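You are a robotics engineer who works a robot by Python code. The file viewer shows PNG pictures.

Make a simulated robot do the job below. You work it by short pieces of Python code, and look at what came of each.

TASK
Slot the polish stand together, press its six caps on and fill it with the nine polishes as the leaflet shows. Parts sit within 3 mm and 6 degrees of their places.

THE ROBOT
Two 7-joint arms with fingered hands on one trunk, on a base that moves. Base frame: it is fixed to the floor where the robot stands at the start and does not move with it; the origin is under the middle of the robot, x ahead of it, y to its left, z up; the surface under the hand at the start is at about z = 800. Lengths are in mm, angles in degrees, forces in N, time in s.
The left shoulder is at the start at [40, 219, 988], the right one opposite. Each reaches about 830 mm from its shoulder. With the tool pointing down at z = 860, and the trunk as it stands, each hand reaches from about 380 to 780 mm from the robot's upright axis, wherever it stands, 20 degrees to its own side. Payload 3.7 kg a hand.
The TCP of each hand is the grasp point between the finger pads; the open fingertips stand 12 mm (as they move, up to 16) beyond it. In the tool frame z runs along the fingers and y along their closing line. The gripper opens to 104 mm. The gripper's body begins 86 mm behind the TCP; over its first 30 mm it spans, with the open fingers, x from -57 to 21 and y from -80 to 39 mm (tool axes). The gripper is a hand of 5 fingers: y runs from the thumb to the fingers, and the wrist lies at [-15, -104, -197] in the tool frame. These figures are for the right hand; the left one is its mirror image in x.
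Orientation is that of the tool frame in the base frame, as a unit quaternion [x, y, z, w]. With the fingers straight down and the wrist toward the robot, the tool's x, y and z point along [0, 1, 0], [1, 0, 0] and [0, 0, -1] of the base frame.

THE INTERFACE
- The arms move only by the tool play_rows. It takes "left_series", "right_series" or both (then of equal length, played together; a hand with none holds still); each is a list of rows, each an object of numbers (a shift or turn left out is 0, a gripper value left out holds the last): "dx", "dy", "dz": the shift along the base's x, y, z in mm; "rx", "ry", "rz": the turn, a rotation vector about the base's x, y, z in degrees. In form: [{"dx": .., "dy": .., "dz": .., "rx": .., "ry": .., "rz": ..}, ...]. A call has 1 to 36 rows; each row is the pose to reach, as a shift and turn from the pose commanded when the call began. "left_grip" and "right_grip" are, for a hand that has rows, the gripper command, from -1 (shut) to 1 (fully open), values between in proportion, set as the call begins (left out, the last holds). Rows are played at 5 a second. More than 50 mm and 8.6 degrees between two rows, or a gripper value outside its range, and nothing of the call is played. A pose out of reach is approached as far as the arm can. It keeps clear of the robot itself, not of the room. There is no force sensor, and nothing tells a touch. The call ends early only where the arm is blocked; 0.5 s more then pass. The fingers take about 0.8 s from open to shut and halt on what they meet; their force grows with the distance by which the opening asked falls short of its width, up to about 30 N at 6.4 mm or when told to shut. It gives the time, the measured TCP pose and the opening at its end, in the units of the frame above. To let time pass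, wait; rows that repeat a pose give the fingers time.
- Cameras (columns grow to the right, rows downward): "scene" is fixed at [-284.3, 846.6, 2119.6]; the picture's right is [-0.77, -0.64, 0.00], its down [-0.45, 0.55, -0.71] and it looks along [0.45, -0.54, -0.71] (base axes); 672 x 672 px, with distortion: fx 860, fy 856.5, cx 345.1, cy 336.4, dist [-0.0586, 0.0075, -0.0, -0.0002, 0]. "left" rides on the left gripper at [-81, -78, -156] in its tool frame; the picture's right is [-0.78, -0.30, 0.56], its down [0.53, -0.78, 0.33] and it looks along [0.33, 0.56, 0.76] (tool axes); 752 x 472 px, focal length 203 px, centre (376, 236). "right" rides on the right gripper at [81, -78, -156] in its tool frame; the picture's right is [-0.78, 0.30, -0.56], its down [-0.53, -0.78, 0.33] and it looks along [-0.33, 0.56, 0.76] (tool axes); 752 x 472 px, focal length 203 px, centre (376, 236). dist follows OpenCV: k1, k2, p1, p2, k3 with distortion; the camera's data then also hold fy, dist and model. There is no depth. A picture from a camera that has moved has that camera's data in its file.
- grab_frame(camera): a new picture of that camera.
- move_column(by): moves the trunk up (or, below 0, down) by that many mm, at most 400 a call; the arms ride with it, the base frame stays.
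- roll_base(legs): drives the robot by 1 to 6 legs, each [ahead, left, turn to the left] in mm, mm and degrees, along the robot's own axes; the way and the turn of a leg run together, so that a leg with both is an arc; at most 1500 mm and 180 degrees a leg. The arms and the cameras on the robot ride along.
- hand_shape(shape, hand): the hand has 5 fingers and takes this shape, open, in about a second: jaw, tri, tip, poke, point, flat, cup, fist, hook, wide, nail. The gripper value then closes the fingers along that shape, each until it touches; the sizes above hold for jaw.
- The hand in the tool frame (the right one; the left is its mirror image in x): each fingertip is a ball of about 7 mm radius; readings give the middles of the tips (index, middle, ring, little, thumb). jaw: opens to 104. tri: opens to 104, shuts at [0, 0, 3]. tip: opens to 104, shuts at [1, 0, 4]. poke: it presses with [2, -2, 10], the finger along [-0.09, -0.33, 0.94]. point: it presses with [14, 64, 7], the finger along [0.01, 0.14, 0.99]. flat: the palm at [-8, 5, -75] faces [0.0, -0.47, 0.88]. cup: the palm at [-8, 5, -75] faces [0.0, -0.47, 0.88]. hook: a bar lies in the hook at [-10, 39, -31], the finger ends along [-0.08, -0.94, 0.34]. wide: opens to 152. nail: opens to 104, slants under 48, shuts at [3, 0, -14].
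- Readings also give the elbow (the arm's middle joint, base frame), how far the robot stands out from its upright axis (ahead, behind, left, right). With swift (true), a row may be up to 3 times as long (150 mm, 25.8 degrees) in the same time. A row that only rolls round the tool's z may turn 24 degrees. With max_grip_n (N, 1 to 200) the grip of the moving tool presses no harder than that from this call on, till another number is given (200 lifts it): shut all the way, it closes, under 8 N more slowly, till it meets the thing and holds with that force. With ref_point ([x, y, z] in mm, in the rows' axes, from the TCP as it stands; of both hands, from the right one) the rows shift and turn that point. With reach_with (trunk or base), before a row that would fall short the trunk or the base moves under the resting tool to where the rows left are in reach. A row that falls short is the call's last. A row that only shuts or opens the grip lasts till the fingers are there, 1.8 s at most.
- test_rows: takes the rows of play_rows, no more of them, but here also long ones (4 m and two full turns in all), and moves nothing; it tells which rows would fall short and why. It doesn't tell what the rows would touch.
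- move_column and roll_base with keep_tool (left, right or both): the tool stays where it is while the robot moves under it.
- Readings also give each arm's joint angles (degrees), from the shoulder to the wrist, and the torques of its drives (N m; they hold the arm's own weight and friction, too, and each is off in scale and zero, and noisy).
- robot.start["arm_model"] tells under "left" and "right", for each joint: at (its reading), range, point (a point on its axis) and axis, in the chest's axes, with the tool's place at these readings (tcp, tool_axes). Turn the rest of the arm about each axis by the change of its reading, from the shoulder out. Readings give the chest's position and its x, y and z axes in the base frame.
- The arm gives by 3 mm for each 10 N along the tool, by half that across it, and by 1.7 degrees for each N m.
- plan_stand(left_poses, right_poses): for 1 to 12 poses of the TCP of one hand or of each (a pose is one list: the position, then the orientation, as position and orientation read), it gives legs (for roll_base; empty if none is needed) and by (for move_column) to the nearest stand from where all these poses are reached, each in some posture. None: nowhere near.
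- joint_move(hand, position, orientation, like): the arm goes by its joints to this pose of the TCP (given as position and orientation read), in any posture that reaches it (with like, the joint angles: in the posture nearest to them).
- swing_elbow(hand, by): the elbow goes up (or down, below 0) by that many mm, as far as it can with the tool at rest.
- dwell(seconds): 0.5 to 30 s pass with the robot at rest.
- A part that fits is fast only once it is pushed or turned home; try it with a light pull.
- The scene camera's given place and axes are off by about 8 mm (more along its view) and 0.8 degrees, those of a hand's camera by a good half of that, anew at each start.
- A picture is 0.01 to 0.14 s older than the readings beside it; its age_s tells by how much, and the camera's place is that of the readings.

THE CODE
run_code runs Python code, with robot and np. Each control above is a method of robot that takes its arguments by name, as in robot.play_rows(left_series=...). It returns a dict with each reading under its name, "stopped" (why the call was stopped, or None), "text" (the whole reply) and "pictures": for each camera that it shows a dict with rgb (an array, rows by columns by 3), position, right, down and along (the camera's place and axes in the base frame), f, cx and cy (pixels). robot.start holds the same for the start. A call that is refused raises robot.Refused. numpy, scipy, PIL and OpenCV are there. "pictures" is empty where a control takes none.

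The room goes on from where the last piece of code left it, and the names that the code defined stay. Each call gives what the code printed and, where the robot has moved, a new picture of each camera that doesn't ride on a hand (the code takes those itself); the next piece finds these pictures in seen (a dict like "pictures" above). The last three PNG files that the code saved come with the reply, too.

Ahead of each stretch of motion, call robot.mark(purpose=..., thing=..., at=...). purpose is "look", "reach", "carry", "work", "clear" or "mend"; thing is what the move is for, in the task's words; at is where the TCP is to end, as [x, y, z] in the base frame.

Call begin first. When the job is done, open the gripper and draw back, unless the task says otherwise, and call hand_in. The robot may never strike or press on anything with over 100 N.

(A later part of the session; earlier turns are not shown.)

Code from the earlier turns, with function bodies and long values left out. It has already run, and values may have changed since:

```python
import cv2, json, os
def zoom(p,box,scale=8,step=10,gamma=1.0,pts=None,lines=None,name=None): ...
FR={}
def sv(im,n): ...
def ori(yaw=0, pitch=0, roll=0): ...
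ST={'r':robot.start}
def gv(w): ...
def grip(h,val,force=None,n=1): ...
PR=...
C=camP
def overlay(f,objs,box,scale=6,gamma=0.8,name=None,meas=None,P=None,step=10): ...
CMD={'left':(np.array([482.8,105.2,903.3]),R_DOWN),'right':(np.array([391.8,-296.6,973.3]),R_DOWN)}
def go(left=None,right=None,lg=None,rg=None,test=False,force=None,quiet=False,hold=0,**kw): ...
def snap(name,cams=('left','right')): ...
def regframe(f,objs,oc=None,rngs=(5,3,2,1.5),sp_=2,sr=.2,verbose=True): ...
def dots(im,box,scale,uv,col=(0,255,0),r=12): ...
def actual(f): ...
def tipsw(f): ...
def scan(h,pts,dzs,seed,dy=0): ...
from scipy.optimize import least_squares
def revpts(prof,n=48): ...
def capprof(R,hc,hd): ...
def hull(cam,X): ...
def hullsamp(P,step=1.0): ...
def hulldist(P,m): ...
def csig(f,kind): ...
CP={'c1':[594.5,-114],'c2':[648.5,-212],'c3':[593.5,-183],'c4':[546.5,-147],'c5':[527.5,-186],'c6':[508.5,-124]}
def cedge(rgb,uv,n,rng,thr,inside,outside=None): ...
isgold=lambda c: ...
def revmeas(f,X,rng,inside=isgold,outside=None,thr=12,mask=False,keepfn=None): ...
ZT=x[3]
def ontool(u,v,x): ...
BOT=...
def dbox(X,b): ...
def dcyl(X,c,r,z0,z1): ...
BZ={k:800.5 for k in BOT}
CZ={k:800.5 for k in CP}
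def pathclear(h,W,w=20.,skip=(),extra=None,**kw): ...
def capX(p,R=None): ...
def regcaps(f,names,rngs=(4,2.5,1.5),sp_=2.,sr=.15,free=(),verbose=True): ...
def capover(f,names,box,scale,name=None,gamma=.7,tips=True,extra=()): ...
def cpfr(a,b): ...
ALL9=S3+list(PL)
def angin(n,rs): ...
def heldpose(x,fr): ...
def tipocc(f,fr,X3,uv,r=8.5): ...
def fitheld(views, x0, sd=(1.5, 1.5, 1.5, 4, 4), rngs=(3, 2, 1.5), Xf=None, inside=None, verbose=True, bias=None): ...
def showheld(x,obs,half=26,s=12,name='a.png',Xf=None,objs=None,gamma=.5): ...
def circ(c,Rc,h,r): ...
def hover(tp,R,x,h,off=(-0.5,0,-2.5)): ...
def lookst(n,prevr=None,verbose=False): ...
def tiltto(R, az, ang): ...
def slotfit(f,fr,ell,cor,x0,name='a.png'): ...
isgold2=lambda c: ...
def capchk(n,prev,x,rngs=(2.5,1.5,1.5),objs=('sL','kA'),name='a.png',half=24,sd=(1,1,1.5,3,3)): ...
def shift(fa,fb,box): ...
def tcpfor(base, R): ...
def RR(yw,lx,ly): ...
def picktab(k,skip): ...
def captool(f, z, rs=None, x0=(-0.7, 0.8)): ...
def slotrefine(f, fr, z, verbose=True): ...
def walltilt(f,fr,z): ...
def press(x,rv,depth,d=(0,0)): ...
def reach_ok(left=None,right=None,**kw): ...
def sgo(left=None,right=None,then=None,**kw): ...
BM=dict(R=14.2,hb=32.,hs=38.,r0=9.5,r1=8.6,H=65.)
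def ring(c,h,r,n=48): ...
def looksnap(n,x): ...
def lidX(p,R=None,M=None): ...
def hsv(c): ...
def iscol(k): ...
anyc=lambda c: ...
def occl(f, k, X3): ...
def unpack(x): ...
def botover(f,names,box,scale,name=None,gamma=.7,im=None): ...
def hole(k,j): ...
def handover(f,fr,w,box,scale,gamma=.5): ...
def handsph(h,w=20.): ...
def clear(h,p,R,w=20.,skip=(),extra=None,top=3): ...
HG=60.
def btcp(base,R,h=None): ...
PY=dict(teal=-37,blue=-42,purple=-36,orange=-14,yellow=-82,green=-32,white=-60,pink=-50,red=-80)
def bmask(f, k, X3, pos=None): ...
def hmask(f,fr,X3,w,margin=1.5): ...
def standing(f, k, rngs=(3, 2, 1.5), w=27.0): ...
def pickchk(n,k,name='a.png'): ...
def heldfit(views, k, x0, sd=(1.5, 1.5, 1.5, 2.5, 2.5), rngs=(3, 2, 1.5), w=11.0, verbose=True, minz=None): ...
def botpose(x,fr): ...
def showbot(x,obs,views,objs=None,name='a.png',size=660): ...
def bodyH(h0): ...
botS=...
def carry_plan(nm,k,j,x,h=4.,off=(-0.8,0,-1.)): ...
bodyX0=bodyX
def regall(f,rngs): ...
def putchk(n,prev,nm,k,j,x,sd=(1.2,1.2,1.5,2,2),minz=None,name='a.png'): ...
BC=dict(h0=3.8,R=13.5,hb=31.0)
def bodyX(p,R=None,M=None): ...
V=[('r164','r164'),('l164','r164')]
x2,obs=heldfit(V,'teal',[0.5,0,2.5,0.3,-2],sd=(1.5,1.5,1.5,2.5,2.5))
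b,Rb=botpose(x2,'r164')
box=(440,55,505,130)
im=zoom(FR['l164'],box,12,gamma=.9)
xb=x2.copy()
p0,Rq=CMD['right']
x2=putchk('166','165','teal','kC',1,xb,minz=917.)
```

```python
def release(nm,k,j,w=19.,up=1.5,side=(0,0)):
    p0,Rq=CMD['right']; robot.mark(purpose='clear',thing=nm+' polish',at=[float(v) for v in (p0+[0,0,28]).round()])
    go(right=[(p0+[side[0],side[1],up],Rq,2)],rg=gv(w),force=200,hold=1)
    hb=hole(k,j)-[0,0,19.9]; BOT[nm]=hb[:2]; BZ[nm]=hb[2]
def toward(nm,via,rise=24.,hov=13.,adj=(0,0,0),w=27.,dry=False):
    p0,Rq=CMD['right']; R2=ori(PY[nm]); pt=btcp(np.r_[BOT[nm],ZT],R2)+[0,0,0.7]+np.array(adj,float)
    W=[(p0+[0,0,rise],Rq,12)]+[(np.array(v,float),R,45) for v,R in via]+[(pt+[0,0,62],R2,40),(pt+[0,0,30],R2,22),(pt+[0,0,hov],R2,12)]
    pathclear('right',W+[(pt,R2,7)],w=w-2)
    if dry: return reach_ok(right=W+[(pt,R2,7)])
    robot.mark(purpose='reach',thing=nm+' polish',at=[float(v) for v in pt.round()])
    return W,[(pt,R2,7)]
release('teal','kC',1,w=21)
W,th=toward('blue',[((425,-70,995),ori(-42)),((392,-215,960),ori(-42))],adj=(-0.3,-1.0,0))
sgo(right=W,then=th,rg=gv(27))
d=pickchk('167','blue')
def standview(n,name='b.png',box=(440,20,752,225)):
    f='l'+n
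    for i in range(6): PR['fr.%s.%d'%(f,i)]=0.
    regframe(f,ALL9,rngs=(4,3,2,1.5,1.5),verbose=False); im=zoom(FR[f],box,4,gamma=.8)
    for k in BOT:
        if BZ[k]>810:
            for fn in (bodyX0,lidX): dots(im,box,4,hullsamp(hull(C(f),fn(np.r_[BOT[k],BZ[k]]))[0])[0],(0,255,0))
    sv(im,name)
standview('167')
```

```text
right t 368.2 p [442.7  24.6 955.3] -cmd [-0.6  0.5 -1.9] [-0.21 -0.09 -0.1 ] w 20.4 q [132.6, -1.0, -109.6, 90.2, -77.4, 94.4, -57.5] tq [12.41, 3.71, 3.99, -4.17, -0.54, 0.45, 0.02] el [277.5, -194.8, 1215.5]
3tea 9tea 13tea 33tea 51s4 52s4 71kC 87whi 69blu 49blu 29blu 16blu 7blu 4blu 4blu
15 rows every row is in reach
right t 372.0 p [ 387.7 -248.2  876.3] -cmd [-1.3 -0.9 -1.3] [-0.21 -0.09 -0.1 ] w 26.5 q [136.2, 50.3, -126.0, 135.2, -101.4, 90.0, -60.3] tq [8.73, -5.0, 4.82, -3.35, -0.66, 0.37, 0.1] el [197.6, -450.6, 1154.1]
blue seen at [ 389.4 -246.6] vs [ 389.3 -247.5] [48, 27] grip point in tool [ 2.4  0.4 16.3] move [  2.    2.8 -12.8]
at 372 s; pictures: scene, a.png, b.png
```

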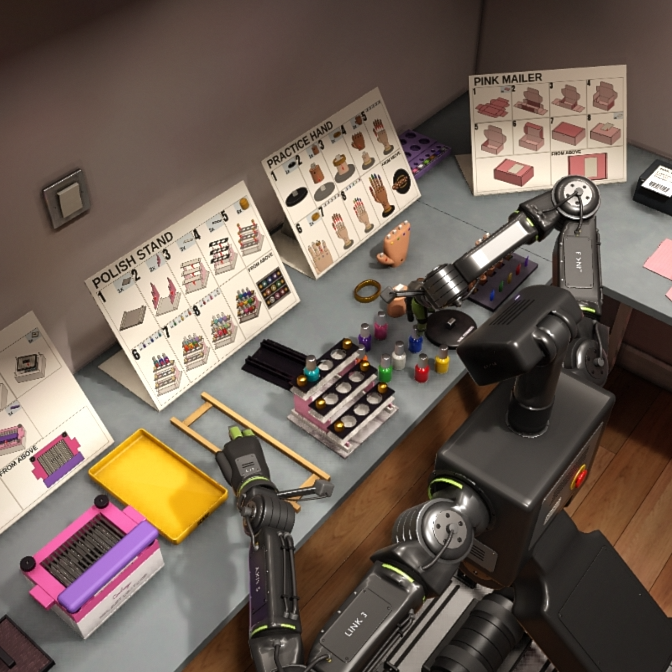

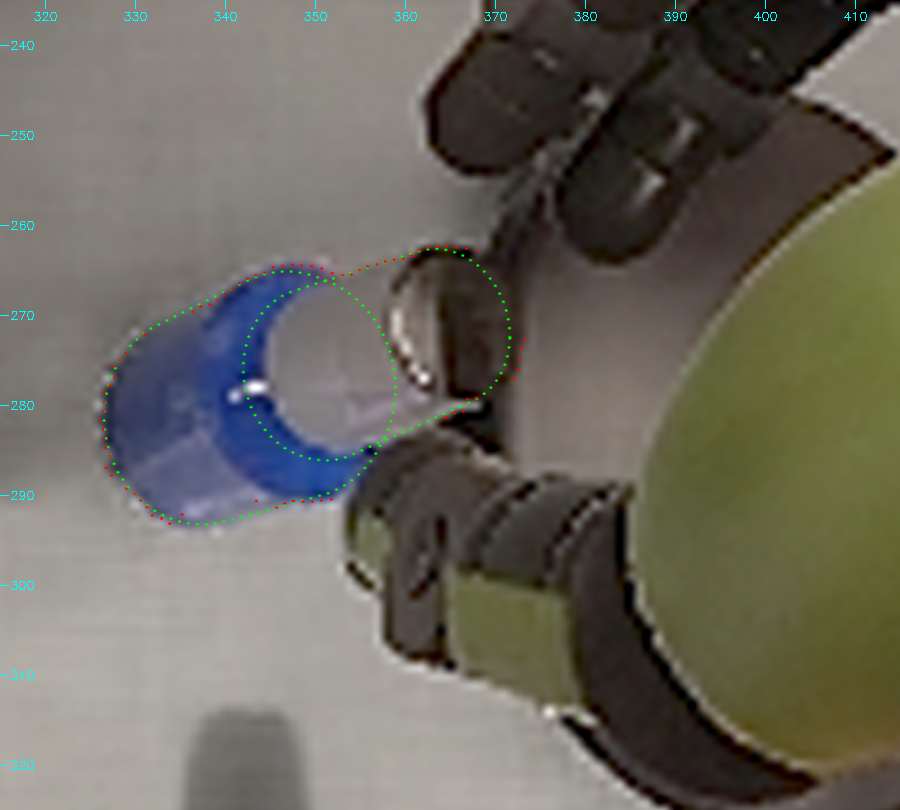

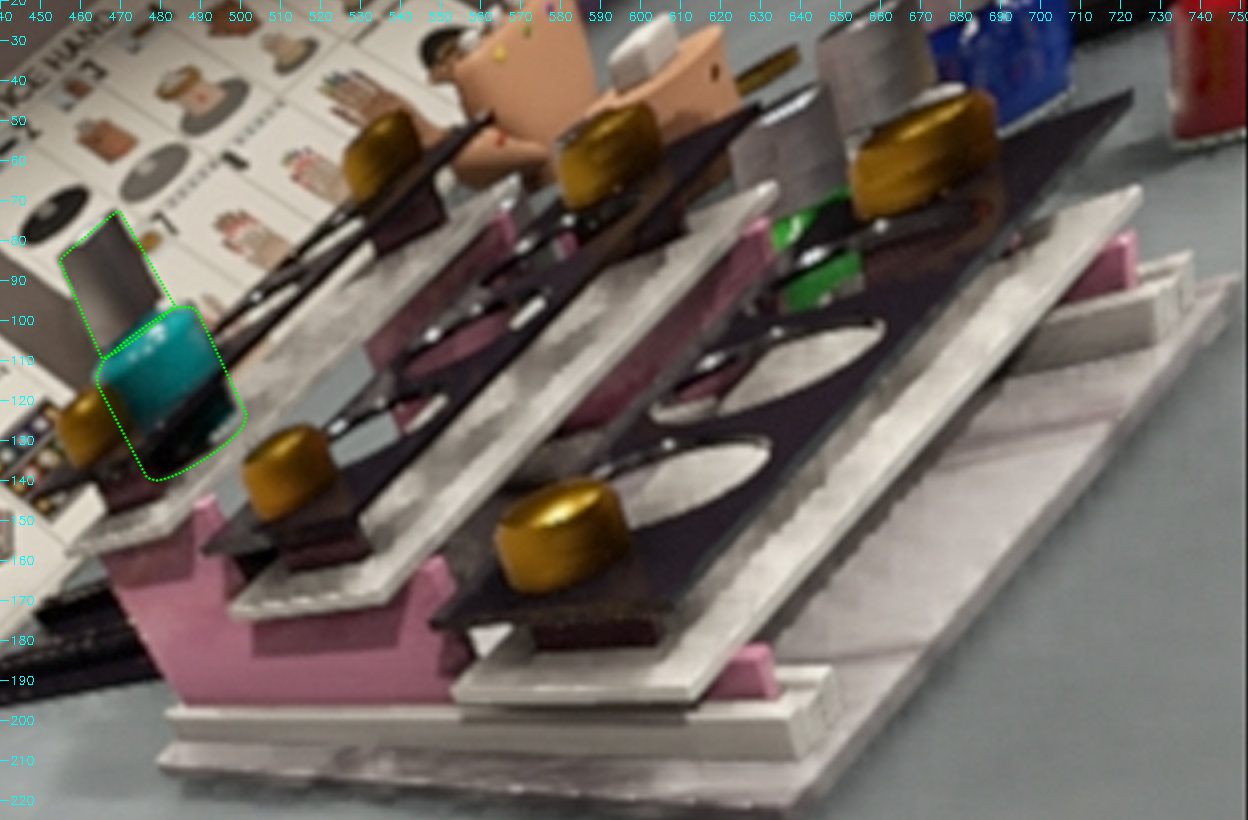

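```python
_br=bodyH(1.5)
def bodyR(p,R=None): return _br(p,R)
def bodyfor(f): return bodyR if f[0]=='r' else bodyX
def standing(f,k,rngs=(3,2,1.5),w=27.):
    xy=np.array(BOT[k],float)
    for rng in rngs:
        obs=[]
        for fn,ins,out,zm in ((bodyfor(f),iscol(k),anyc if k=='white' else None,0),(lidX,anyc,anyc,44)):
            m=revmeas(f,fn(np.r_[xy,BZ[k]]),rng,inside=ins,outside=out,thr=8,keepfn=lambda X3,uv,n:bmask(f,k,X3)&hmask(f,f,X3,w)&(X3[:,2]>BZ[k]+zm))
            if m is not None and len(m[0])>4: obs.append((fn,m[0]))
        s=least_squares(lambda q:np.concatenate([hulldist(hull(C(f),fn(np.r_[q,BZ[k]]))[0],m)/.6 for fn,m in obs]+[(q-BOT[k])/2]),xy,loss='cauchy'); xy=s.x
    return xy,obs
def btcp(base,R,h=None): return np.array(base)+[0,0,HG if h is None else h]-R.apply([-0.3,0.5,3.5])
def pickchk(n,k,name='a.png'):
    snap(n); f='r'+n
    for i in range(6): PR['fr.%s.%d'%(f,i)]=0.
    xy,obs=standing(f,k); p,R=actual(f)
    print(k,'seen at',xy.round(1),'vs',np.round(BOT[k],1),[len(m) for _,m in obs],'grip point in tool',R.inv().apply(np.r_[xy,BZ[k]+HG]-p).round(1),'move',(btcp(np.r_[xy,BZ[k]],R)-p).round(1))
    box=(315,235,415,325); im=zoom(FR[f],box,7,gamma=.55)
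    for fn in (bodyR,lidX): dots(im,box,7,hullsamp(hull(C(f),fn(np.r_[xy,BZ[k]]))[0])[0],(0,255,0))
    for fn,m in obs: dots(im,box,7,m,(255,0,0))
    sv(im,name); return btcp(np.r_[xy,BZ[k]],R)-p
def heldfit(views,k,x0,sd=(1.5,1.5,1.5,2.5,2.5),rngs=(3,2,1.5),w=11.,verbose=True,minz=None):
    x=np.array(x0,float); x0=x.copy(); sd=np.array(sd,float)
    for rng in rngs:
        obs=[]
        for f,fr in views:
            b,Rb=botpose(x,fr)
            for fn,ins,out in ((bodyfor(f),iscol(k),anyc if k=='white' else None),(lidX,anyc,anyc)):
                def keep(X3,uv,n):
                    h=(X3-b)@Rb.apply([0,0,1]); ok=bmask(f,k,X3)&hmask(f,fr,X3,w)
                    if fn is lidX: ok&=h>44
                    else:
                        ok&=(hulldist(hull(C(f),lidX(b,Rb))[0],uv)>1.5)
                        for kk in CP: ok&=(hulldist(hull(C(f),capX(np.r_[CP[kk],CZ[kk]]))[0],uv)>1.5)|(np.linalg.norm(np.r_[CP[kk],CZ[kk]+8]-C(f)['position'])>np.linalg.norm(X3-C(f)['position'],axis=1)+5)
                        if minz is not None: ok&=X3[:,2]>minz
                    return ok
                m=revmeas(f,fn(b,Rb),rng,inside=ins,outside=out,thr=8,keepfn=keep)
                if m is not None and len(m[0])>4: obs.append((f,fr,fn,m[0]))
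        def res(x): return np.concatenate([hulldist(hull(C(f),fn(*botpose(x,fr)))[0],m)/.6 for f,fr,fn,m in obs]+[(x-x0)/sd])
        s=least_squares(res,x,loss='soft_l1',f_scale=1.); x=s.x
    if verbose: print([(f,fn.__name__,len(m)) for f,fr,fn,m in obs],'res',(np.median(np.abs(s.fun))*.6).round(2),'x',x.round(2))
    return x,obs
def showbot(x,obs,views,objs=None,name='a.png',size=660):
    ims=[]
    for f,fr in views:
        b,Rb=botpose(x,fr); P=np.vstack([hullsamp(hull(C(f),fn(b,Rb))[0])[0] for fn in (bodyfor(f),lidX)]); P1=hullsamp(hull(C(f),bodyX(b,Rb))[0])[0]
        c=((P.min(0)+P.max(0))/2*.4+P1.mean(0)*.6).round(); hf=max(np.ptp(P,axis=0).max()*.72,36); box=(c[0]-hf,c[1]-hf,c[0]+hf,c[1]+hf); s=size/2/hf
        im=overlay(f,objs,box,s,.55) if objs else zoom(FR[f],box,s,gamma=.55); dots(im,box,s,P,(0,255,255))
        for o_ in obs:
            if o_[0]==f: dots(im,box,s,o_[3],(255,0,0))
        ims.append(cv2.resize(im,(size,size)))
    sv(np.hstack(ims),name)
xy,_=standing('r167','blue'); p,R=actual('r167'); d=btcp(np.r_[xy,ZT],R)-p; print(d)
def down(d,k=.75):
    p0,Rq=CMD['right']
    go(right=[(p0+[k*d[0]*.9,k*d[1]*.9,-5],Rq,5),(p0+[k*d[0],k*d[1],d[2]],Rq,5)],acc=3)
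down(d)
d=pickchk('168','blue')
```

```text
[  1.67618929   0.52032997 -12.94837398]
right t 373.1 p [ 390.4 -246.3  865.3] -cmd [0.1 0.6 0.7] [-0.21 -0.09 -0.1 ] w 26.5 q [134.3, 49.7, -126.6, 135.3, -103.3, 89.3, -58.8] tq [9.12, -4.83, 4.64, -2.61, -0.65, 0.39, 0.1] el [202.6, -451.7, 1152.0]
blue seen at [ 388.1 -247.8] vs [ 389.3 -247.5] [44, 43] grip point in tool [-1.4  0.2  3.9] move [-0.9 -0.6 -0.4]
at 373 s; pictures: scene, a.png
```

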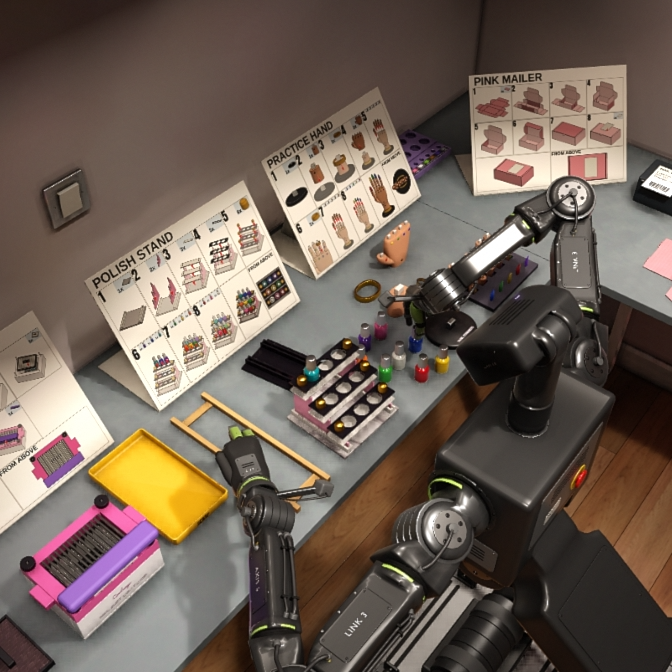

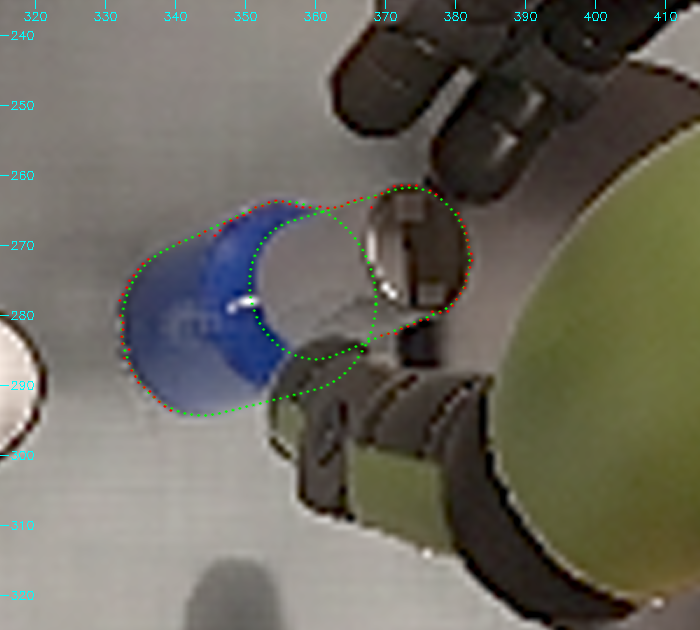

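```python
def take(n,nm,x0):
    grip('right',-1,force=10,n=4); snap(n,('right',))
    for i in range(6): PR['fr.r%s.%d'%(n,i)]=0.
    x,obs=heldfit([('r'+n,'r'+n)],nm,x0,sd=(1.5,1.5,.7,1.5,1.5)); showbot(x,obs,[('r'+n,'r'+n)],name='c.png',size=440)
    w=ST['r']['right_width']; assert 5<w<14,w
    return x
def carry(nm,k,j,x,via,h=6.,shy=(0,0),off=(-0.3,0,-.8),dry=False,lift=78.):
    ph,R1=carry_plan(nm,k,j,x,h=h,off=off); ph=ph+[shy[0],shy[1],0]; p0,Rq=CMD['right']
    keep=BOT.pop(nm,None)
    W=[(p0+[0,0,8],Rq,5),(p0+[0,0,30],Rq,18),(p0+[0,2,lift],Rq,35)]+[(np.array(v,float),R,45) for v,R in via]+[(ph+[-3,-6,27],R1,35),(ph+[0,0,11],R1,16),(ph,R1,9)]
    pathclear('right',W,w=10,extra=botS)
    if dry:
        BOT[nm]=keep; return reach_ok(right=W+[(ph+[0,0,-26],R1,12)])
    robot.mark(purpose='carry',thing=nm+' polish',at=[float(v) for v in (ph-[0,0,20+h]).round()])
    return sgo(right=W,then=[(ph+[0,0,-26],R1,12)])
xb=take('169','blue',[-1,0.3,3.5,0,0])
via=[((412,-135,1012),ori(-41))]
carry('blue','kC',0,xb,via,dry=True)
```

```text
right t 374.8 p [ 390.4 -246.3  865.7] -cmd [0.1 0.6 1.1] [-0.21 -0.09 -0.1 ] w 7.4 q [134.4, 49.7, -126.6, 135.3, -103.3, 89.3, -58.8] tq [8.46, -4.45, 4.84, -3.15, -0.57, 0.38, 0.07] el [205.5, -448.7, 1154.1]
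  tips [[9.1, 7.3, 4.0], [-9.3, 11.8, 4.3], [-24.5, -6.5, -59.4], [-36.4, -9.0, -65.4], [-0.2, -14.7, 3.0]]
[('r169', 'bodyR', 50), ('r169', 'lidX', 22)] res 0.25 x [-2.07  0.1   4.2   0.63  0.54]
24dis 24dis 24dis 31dis 34whi 33whi 52whi 50kC 28s4 16s4 20s4 26tea 16tea 10tea 5kC
17 rows every row is in reach
at 375 s; pictures: scene, c.png
```

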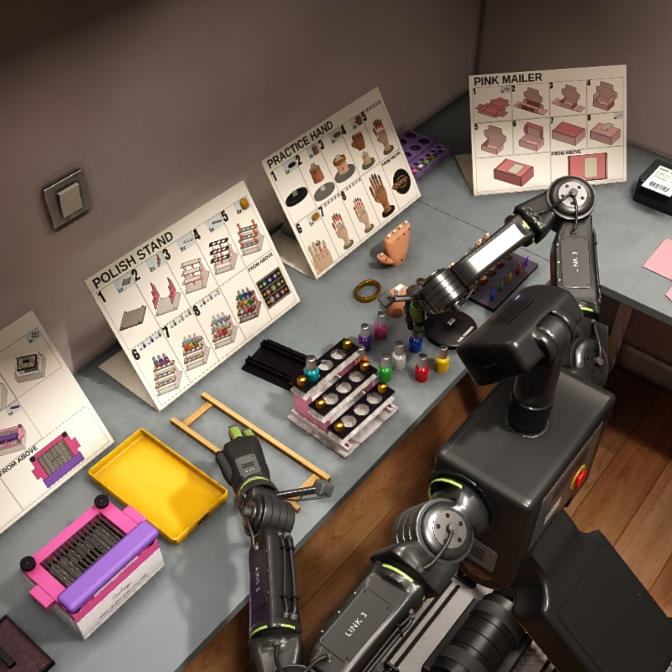

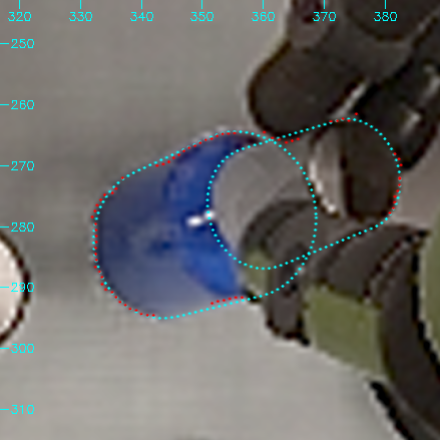

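```python
via=[((412,-135,1019),ori(-41))]
carry('blue','kC',0,xb,via)
x2=putchk('170',None,'blue','kC',0,xb)
```

```text
24dis 24dis 24dis 31dis 34whi 35whi 55whi 55kC 33s4 20s4 22s4 27tea 16tea 10tea 5kC
17 rows every row is in reach
right t 378.2 p [441.3 -11.1 985.8] -cmd [-0.7  1.5 -0.5] [-0.1  -0.05  0.05] w 7.3 q [135.7, 6.2, -108.6, 94.8, -77.5, 95.2, -62.2] tq [10.8, 1.49, 4.04, -3.75, -0.19, 0.28, 0.05] el [266.0, -232.6, 1231.2]
fr r [-1.97, 0.64, -0.18, -0.04, -0.35, 0.27] l [0.59, -0.62, -0.42, -0.04, 0.05, 0.05] off [-2.31  1.1  -0.13]
[('r170', 'bodyR', 45), ('r170', 'lidX', 15), ('l170', 'bodyX', 51), ('l170', 'lidX', 33)] res 0.37 x [-3.44 -0.79  8.16  0.31  0.75]
base - hole [-1.66  0.79  6.67] axis [-0.003 -0.01   1.   ]
base - hole [-2.8   0.24  2.71] axis [-0.01  -0.009  1.   ]
at 378 s; pictures: scene, a.png
```

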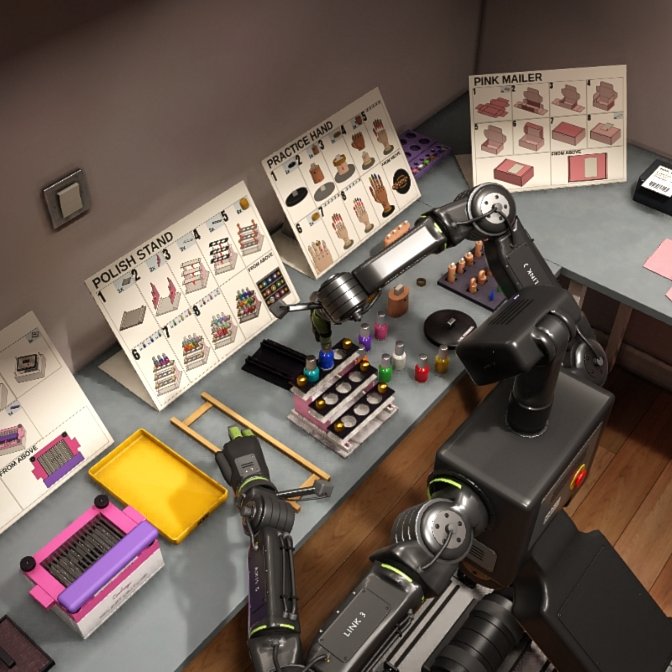

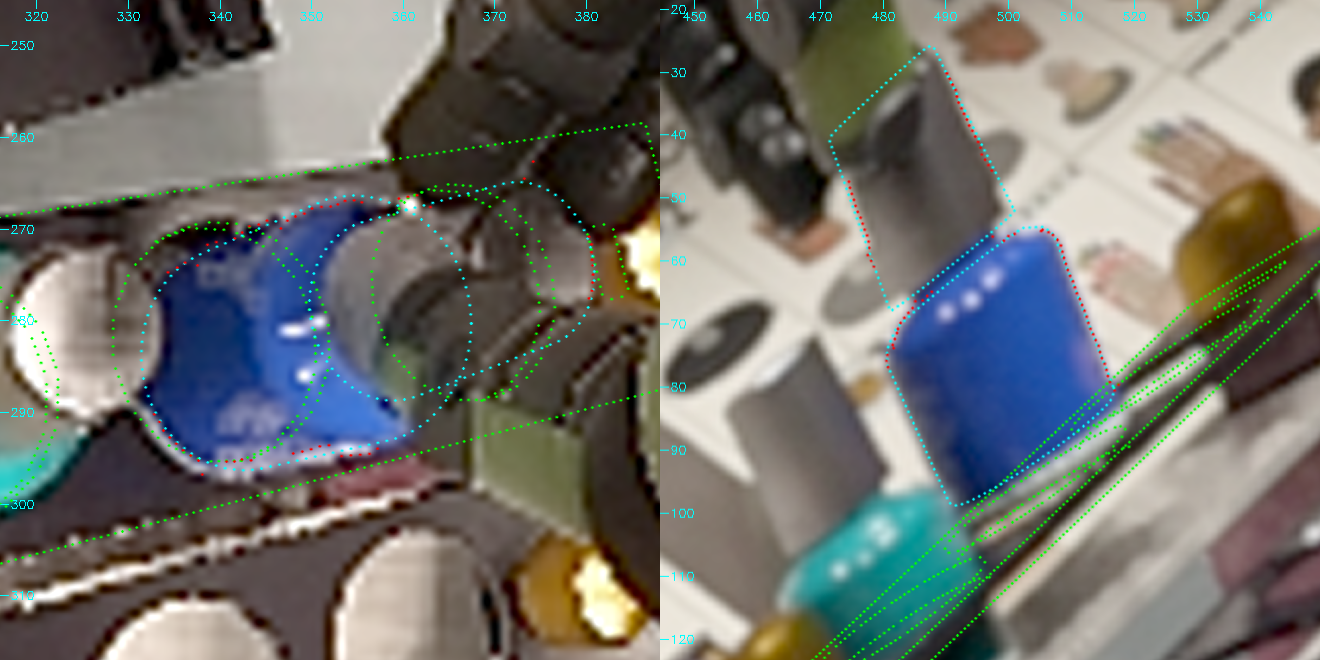

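```python
import inspect
print(CMD['right'][0], ST['r']['right_width'])
x3=putchk('171','170','blue','kC',0,x2,minz=917.)
sv(zoom(FR['r171'],(290,180,460,350),5,gamma=.6),'b.png')
```

```text
[441.99750415 -12.61462125 986.29801143] 7.3
fr r [-1.94, 0.62, -0.18, -0.04, -0.35, 0.26] l [0.55, -0.64, -0.42, -0.04, 0.05, 0.05] off [-2.3   1.09 -0.14]
[('r171', 'bodyR', 46), ('r171', 'lidX', 27), ('l171', 'bodyX', 80), ('l171', 'lidX', 37)] res 0.33 x [-3.44 -1.68  8.98 -1.02  0.81]
base - hole [-2.79  0.24  2.7 ] axis [-0.01  -0.009  1.   ]
base - hole [-2.36 -0.05  1.89] axis [-0.028  0.005  1.   ]
at 378 s; pictures: a.png, b.png
```

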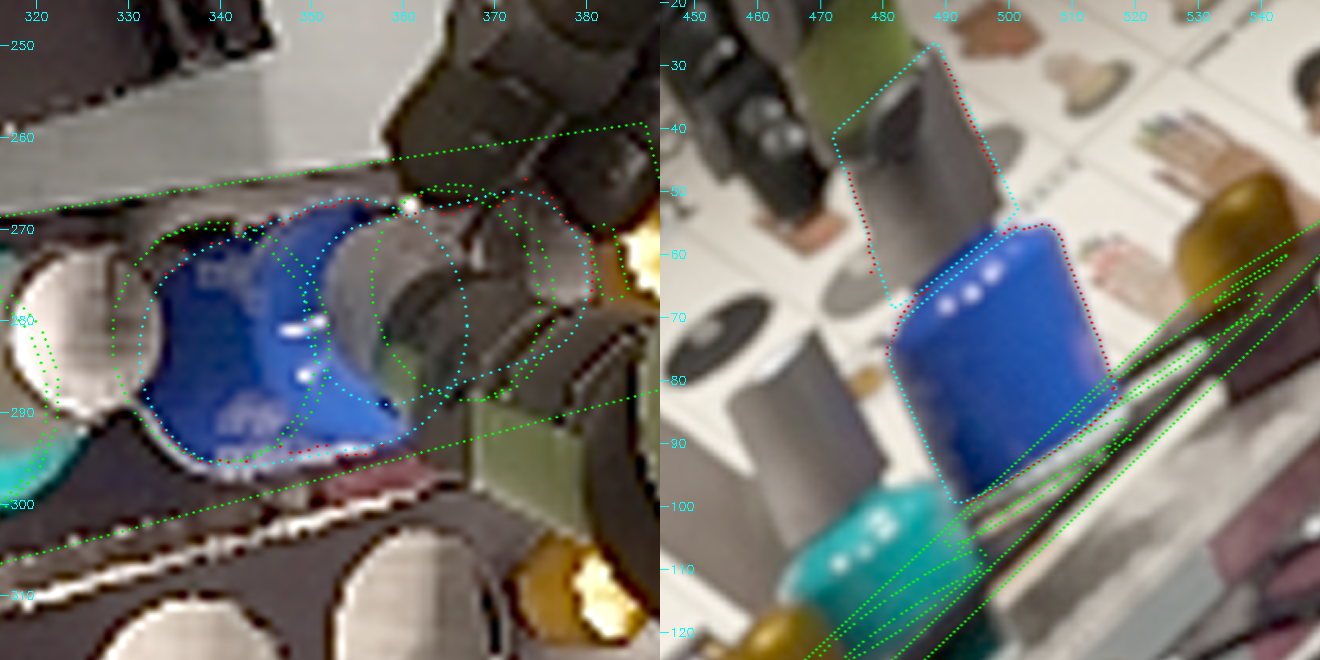

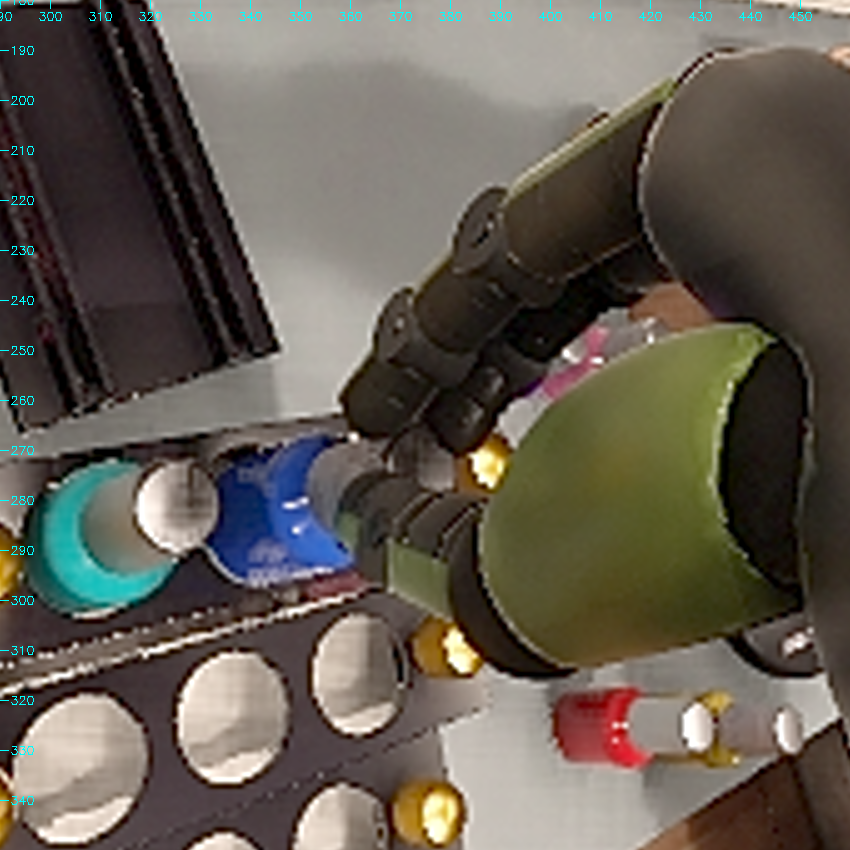

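```python
print(C('r171')['position'],C('l171')['position'])
box=(322,258,382,308)
im=zoom(FR['r171'],box,14,gamma=.7)
im2=im.copy() if hasattr(im,'copy') else im
th=np.linspace(0,2*np.pi,90)
H=hole('kC',0)
ring=np.c_[H[0]+15.2*np.cos(th),H[1]+15.2*np.sin(th),np.full_like(th,H[2])]
sv(im,'a.png')
box2=(465,50,545,125)
sv(zoom(FR['l171'],box2,11,gamma=.7),'b.png')
```

```text
[ 429.36692408   97.60612126 1137.69142608] [246.1923681  239.60567972 972.83163612]
at 378 s; pictures: a.png, b.png
```

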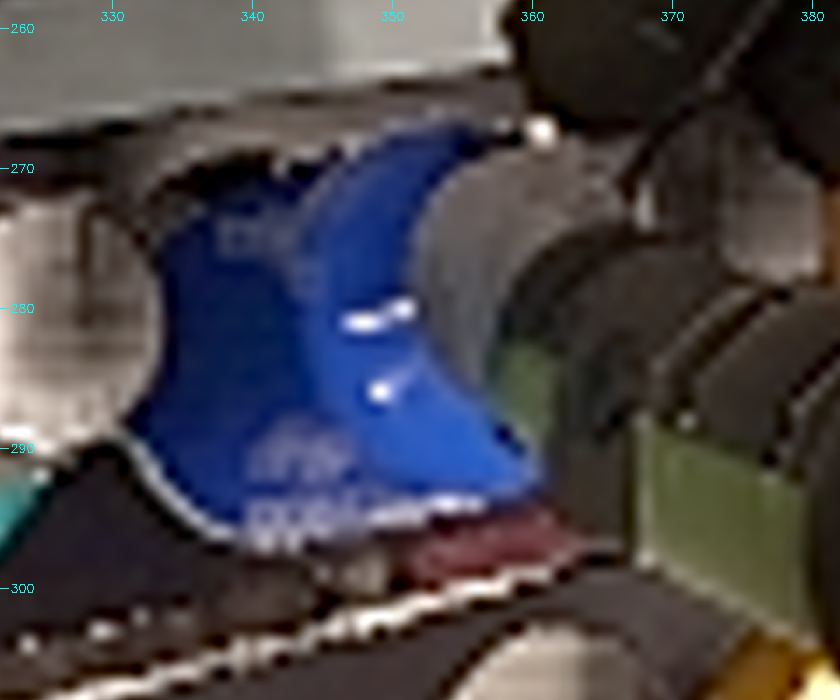

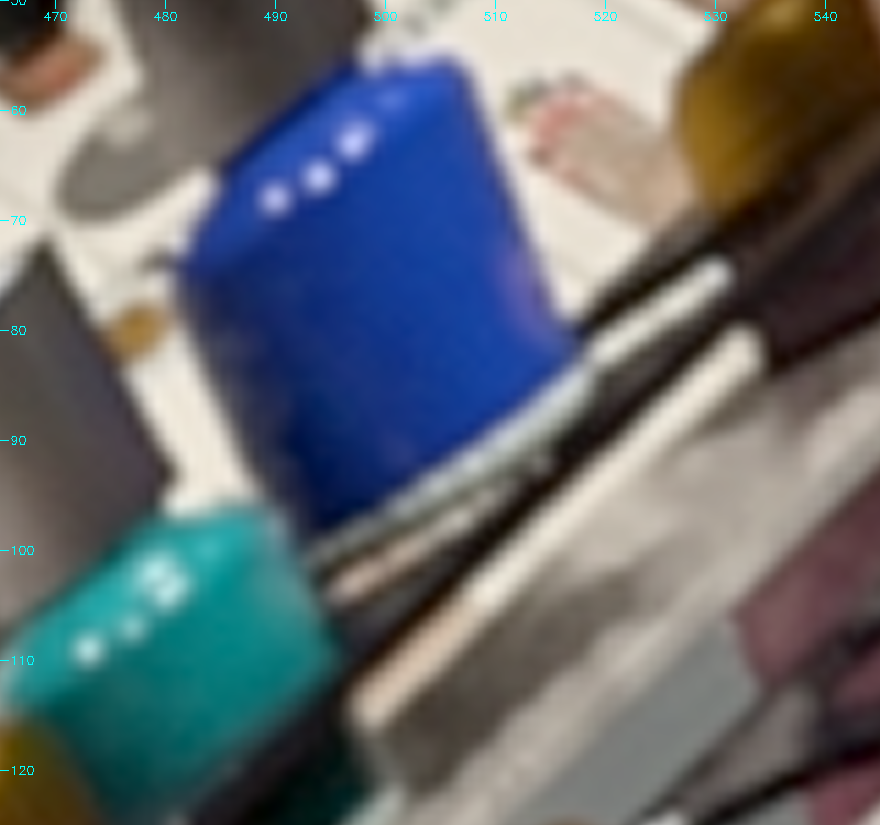

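```python
p0,Rq=CMD['right']
robot.mark(purpose='carry',thing='blue polish',at=[444.,-13.,964.])
go(right=[(p0+[2.0,0,0.3],Rq,2),(p0+[2.2,0,-0.5],Rq,2)],acc=3)
x4=putchk('172','171','blue','kC',0,x3,minz=917.)
```

```text
right t 378.8 p [442.8 -11.7 986. ] -cmd [-1.4  0.9  0.2] [-0.05  0.1   0.05] w 7.4 q [135.5, 6.2, -108.7, 94.3, -77.7, 95.1, -62.7] tq [10.89, 2.55, 3.94, -4.66, -0.5, 0.29, 0.04] el [264.1, -234.1, 1230.0]
fr r [-0.82, 0.92, -1.43, -0.23, -0.3, 0.13] l [0.61, -0.49, -0.34, -0.04, 0.06, 0.04] off [-1.8   1.4  -0.71]
[('r172', 'bodyR', 42), ('r172', 'lidX', 22), ('l172', 'bodyX', 78), ('l172', 'lidX', 35)] res 0.29 x [-4.32 -1.12  9.12  1.18 -0.7 ]
base - hole [0.12 0.12 0.84] axis [-0.025  0.007  1.   ]
base - hole [-2.8  -0.65  0.7 ] axis [0.021 0.003 1.   ]
at 379 s; pictures: scene, a.png
```

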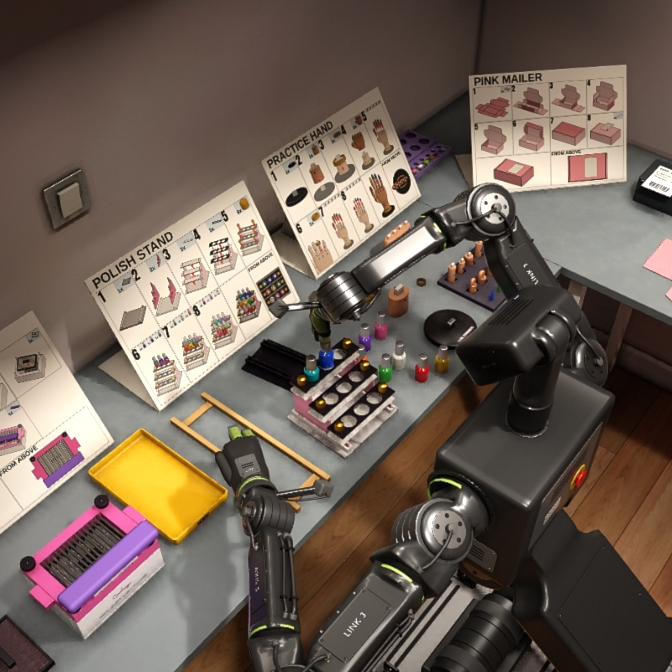

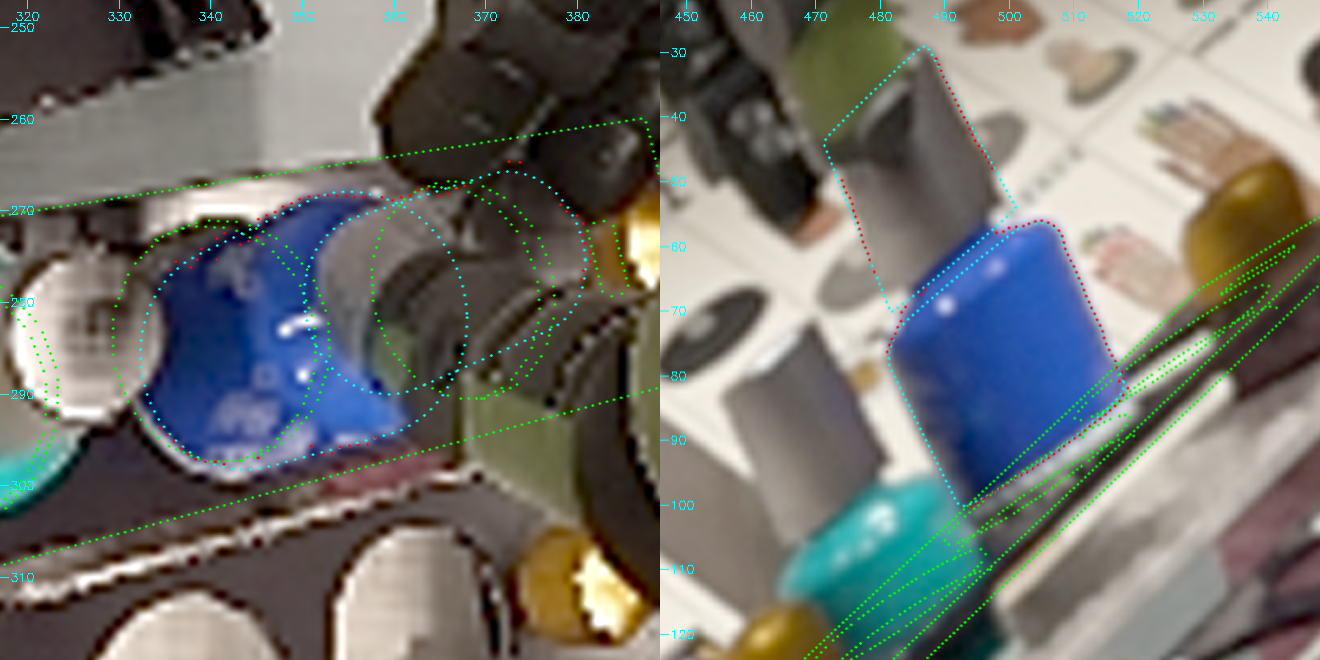

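```python
box2=(465,25,545,125)
a=zoom(FR['l171'],box2,8,gamma=.7); b=zoom(FR['l172'],box2,8,gamma=.7)
sv(np.hstack([a,b]),'b.png')
box=(322,258,382,308)
a=zoom(FR['r171'],box,11,gamma=.7); b=zoom(FR['r172'],box,11,gamma=.7)
sv(np.hstack([a,b]),'a.png')
print(BC)
```

```text
{'h0': 3.8, 'R': 13.5, 'hb': 31.0}
at 379 s; pictures: b.png, a.png
```

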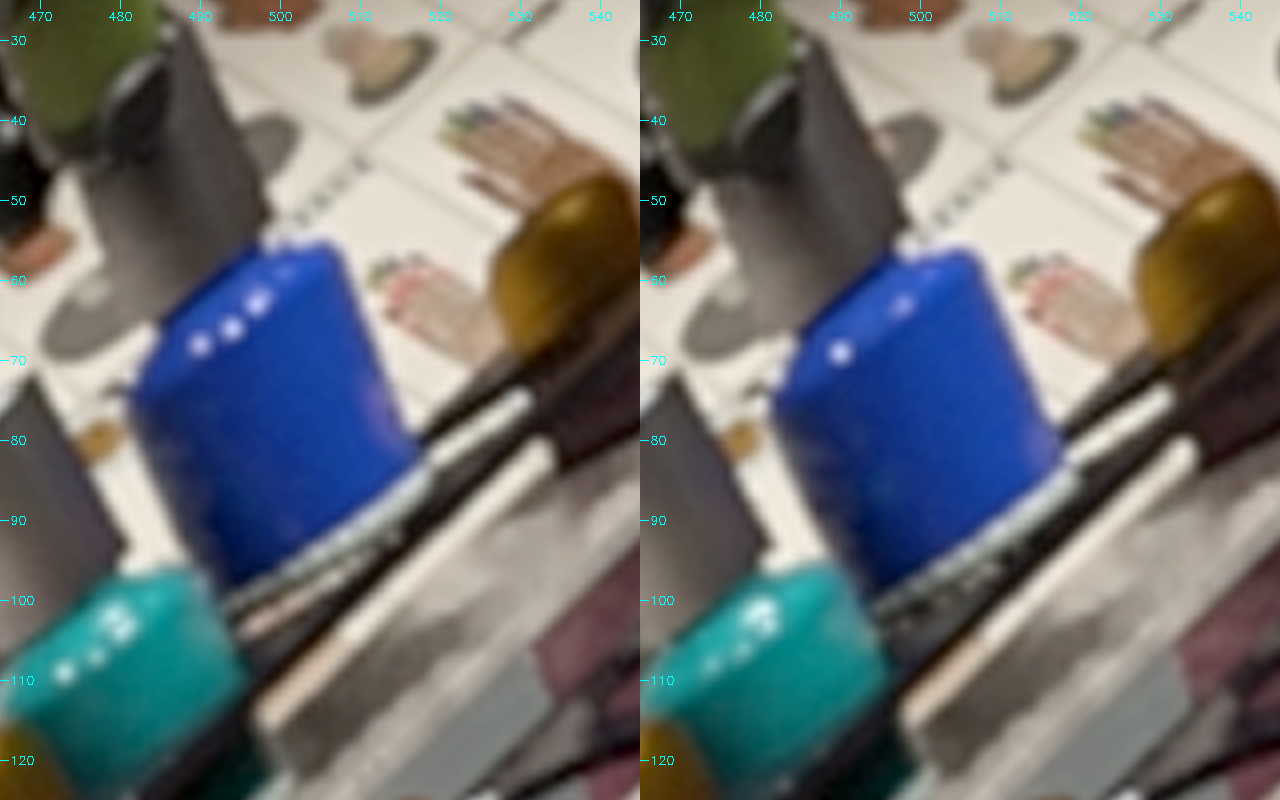

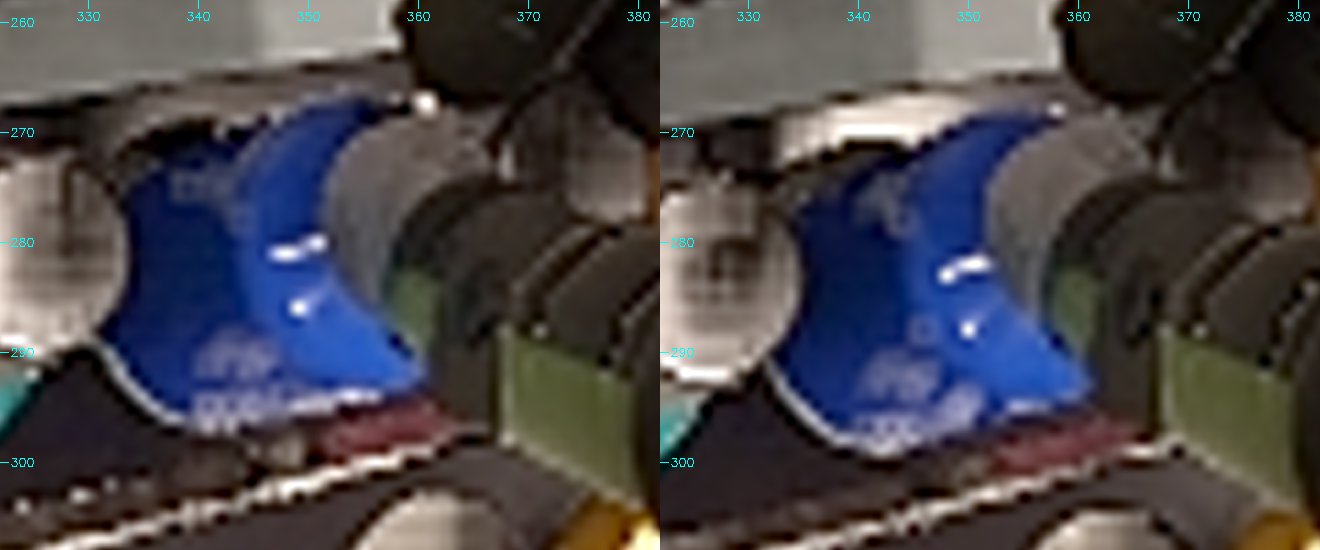

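```python
print(BM)
p0,Rq=CMD['right']
robot.mark(purpose='mend',thing='blue polish',at=[445.,-13.,988.])
go(right=[(p0+[0.3,0,2.0],Rq,2),(p0+[1.3,0.2,2.2],Rq,2)],acc=3)
x5=putchk('173','172','blue','kC',0,x4,minz=917.)
box2=(465,25,545,125)
a=zoom(FR['l172'],box2,8,gamma=.7); b=zoom(FR['l173'],box2,8,gamma=.7)
sv(np.hstack([a,b]),'b.png')
```

```text
{'R': np.float64(13.957078049467276), 'hb': np.float64(32.505803003169234), 'hs': 38.0, 'r0': np.float64(10.055846853994275), 'r1': np.float64(8.308355013600089), 'H': np.float64(65.94307851866536)}
right t 379.5 p [444.2 -10.5 988.4] -cmd [-1.3  1.9  0.4] [-0.05  0.1   0.05] w 7.9 q [135.5, 6.1, -108.6, 93.8, -77.6, 95.4, -63.1] tq [12.29, 2.0, 4.62, -5.09, -0.54, 0.47, 0.06] el [269.3, -233.1, 1230.0]
fr r [-1.27, 0.03, -0.69, -0.1, -0.28, 0.08] l [0.51, -0.73, -0.37, -0.03, 0.04, 0.05] off [-2.09  0.47 -1.1 ]
[('r173', 'bodyR', 47), ('r173', 'lidX', 19), ('l173', 'bodyX', 79), ('l173', 'lidX', 37)] res 0.29 x [-4.06 -1.08  9.09  0.56  2.13]
base - hole [-1.78 -1.16  2.49] axis [ 0.021 -0.     1.   ]
base - hole [0.82 0.87 2.55] axis [-0.019 -0.031  0.999]
at 380 s; pictures: scene, a.png, b.png
```

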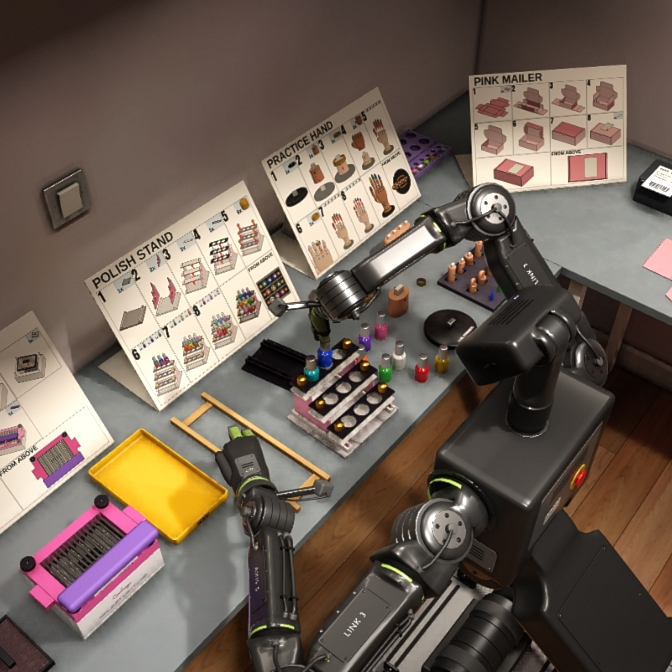

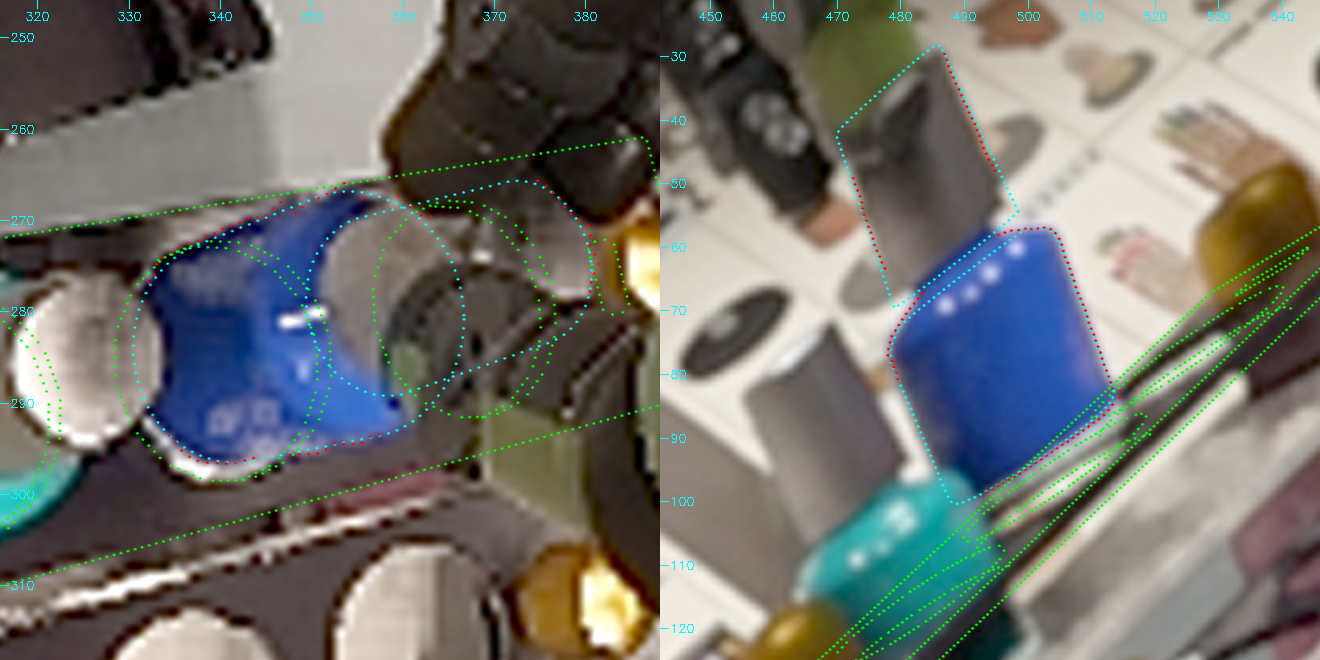

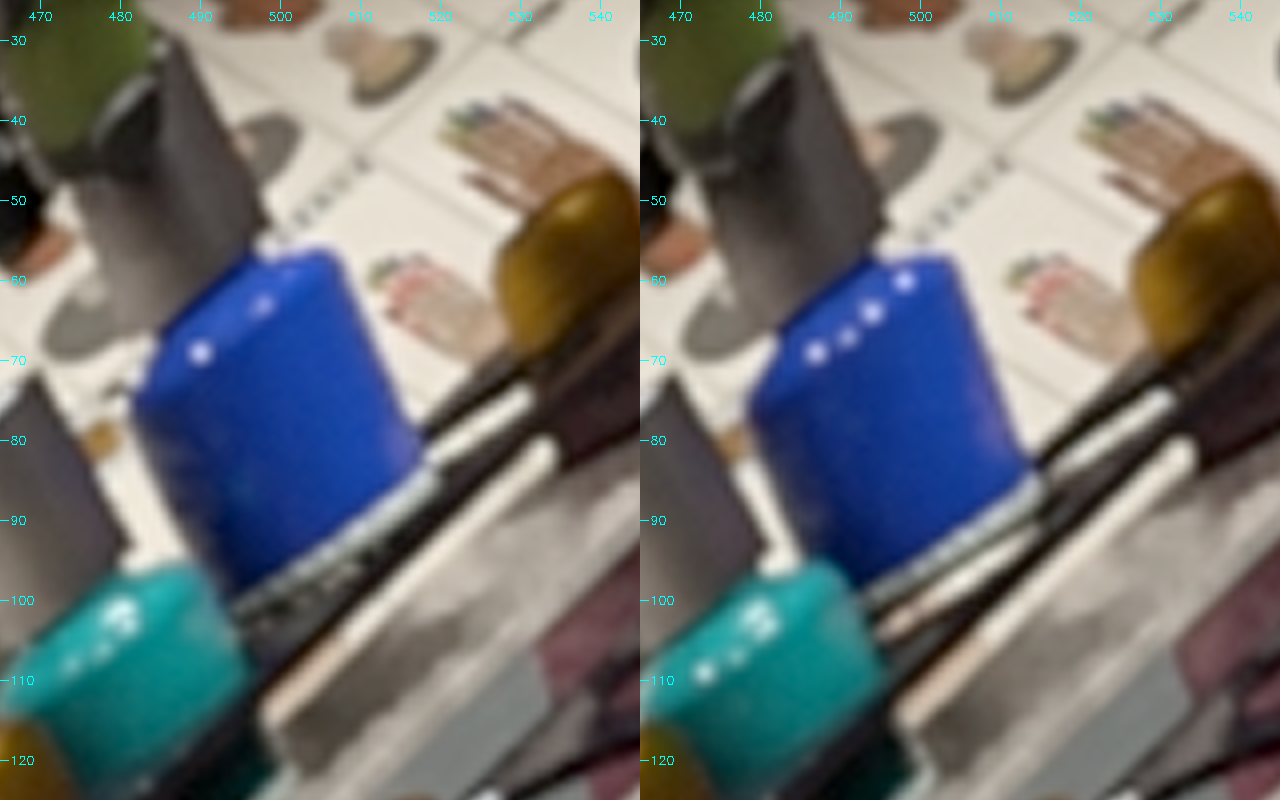

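```python
p0,Rq=CMD['right']
robot.mark(purpose='carry',thing='blue polish',at=[445.,-13.,966.])
go(right=[(p0+[-0.2,-0.4,-1.5],Rq,2),(p0+[-0.2,-0.4,-6.0],Rq,2.5)],acc=3)
x6=putchk('174','173','blue','kC',0,x5,minz=917.)
box2=(465,25,545,125)
a=zoom(FR['l173'],box2,8,gamma=.7); b=zoom(FR['l174'],box2,8,gamma=.7)
sv(np.hstack([a,b]),'b.png')
```

```text
right t 380.3 p [445.7 -13.1 981.9] -cmd [ 0.4 -0.3 -0.1] [-0.2   0.16  0.05] w 7.9 q [135.1, 6.2, -109.0, 94.4, -78.1, 94.9, -62.5] tq [11.81, 2.16, 4.32, -4.69, -0.75, 0.28, 0.14] el [269.7, -234.7, 1230.0]
fr r [-2.1, 0.75, 0.66, -0.01, -0.36, 0.25] l [0.52, -0.56, -0.27, -0.03, 0.05, 0.04] off [-1.16  0.02  0.11]
[('r174', 'bodyR', 27), ('r174', 'lidX', 16), ('l174', 'bodyX', 46), ('l174', 'lidX', 32)] res 0.31 x [-3.72 -1.83  8.52 -1.18  0.53]
base - hole [ 1.65 -0.01 -2.24] axis [-0.02  -0.031  0.999]
base - hole [ 1.6  -1.72 -1.69] axis [-0.025  0.01   1.   ]
at 380 s; pictures: scene, a.png, b.png
```

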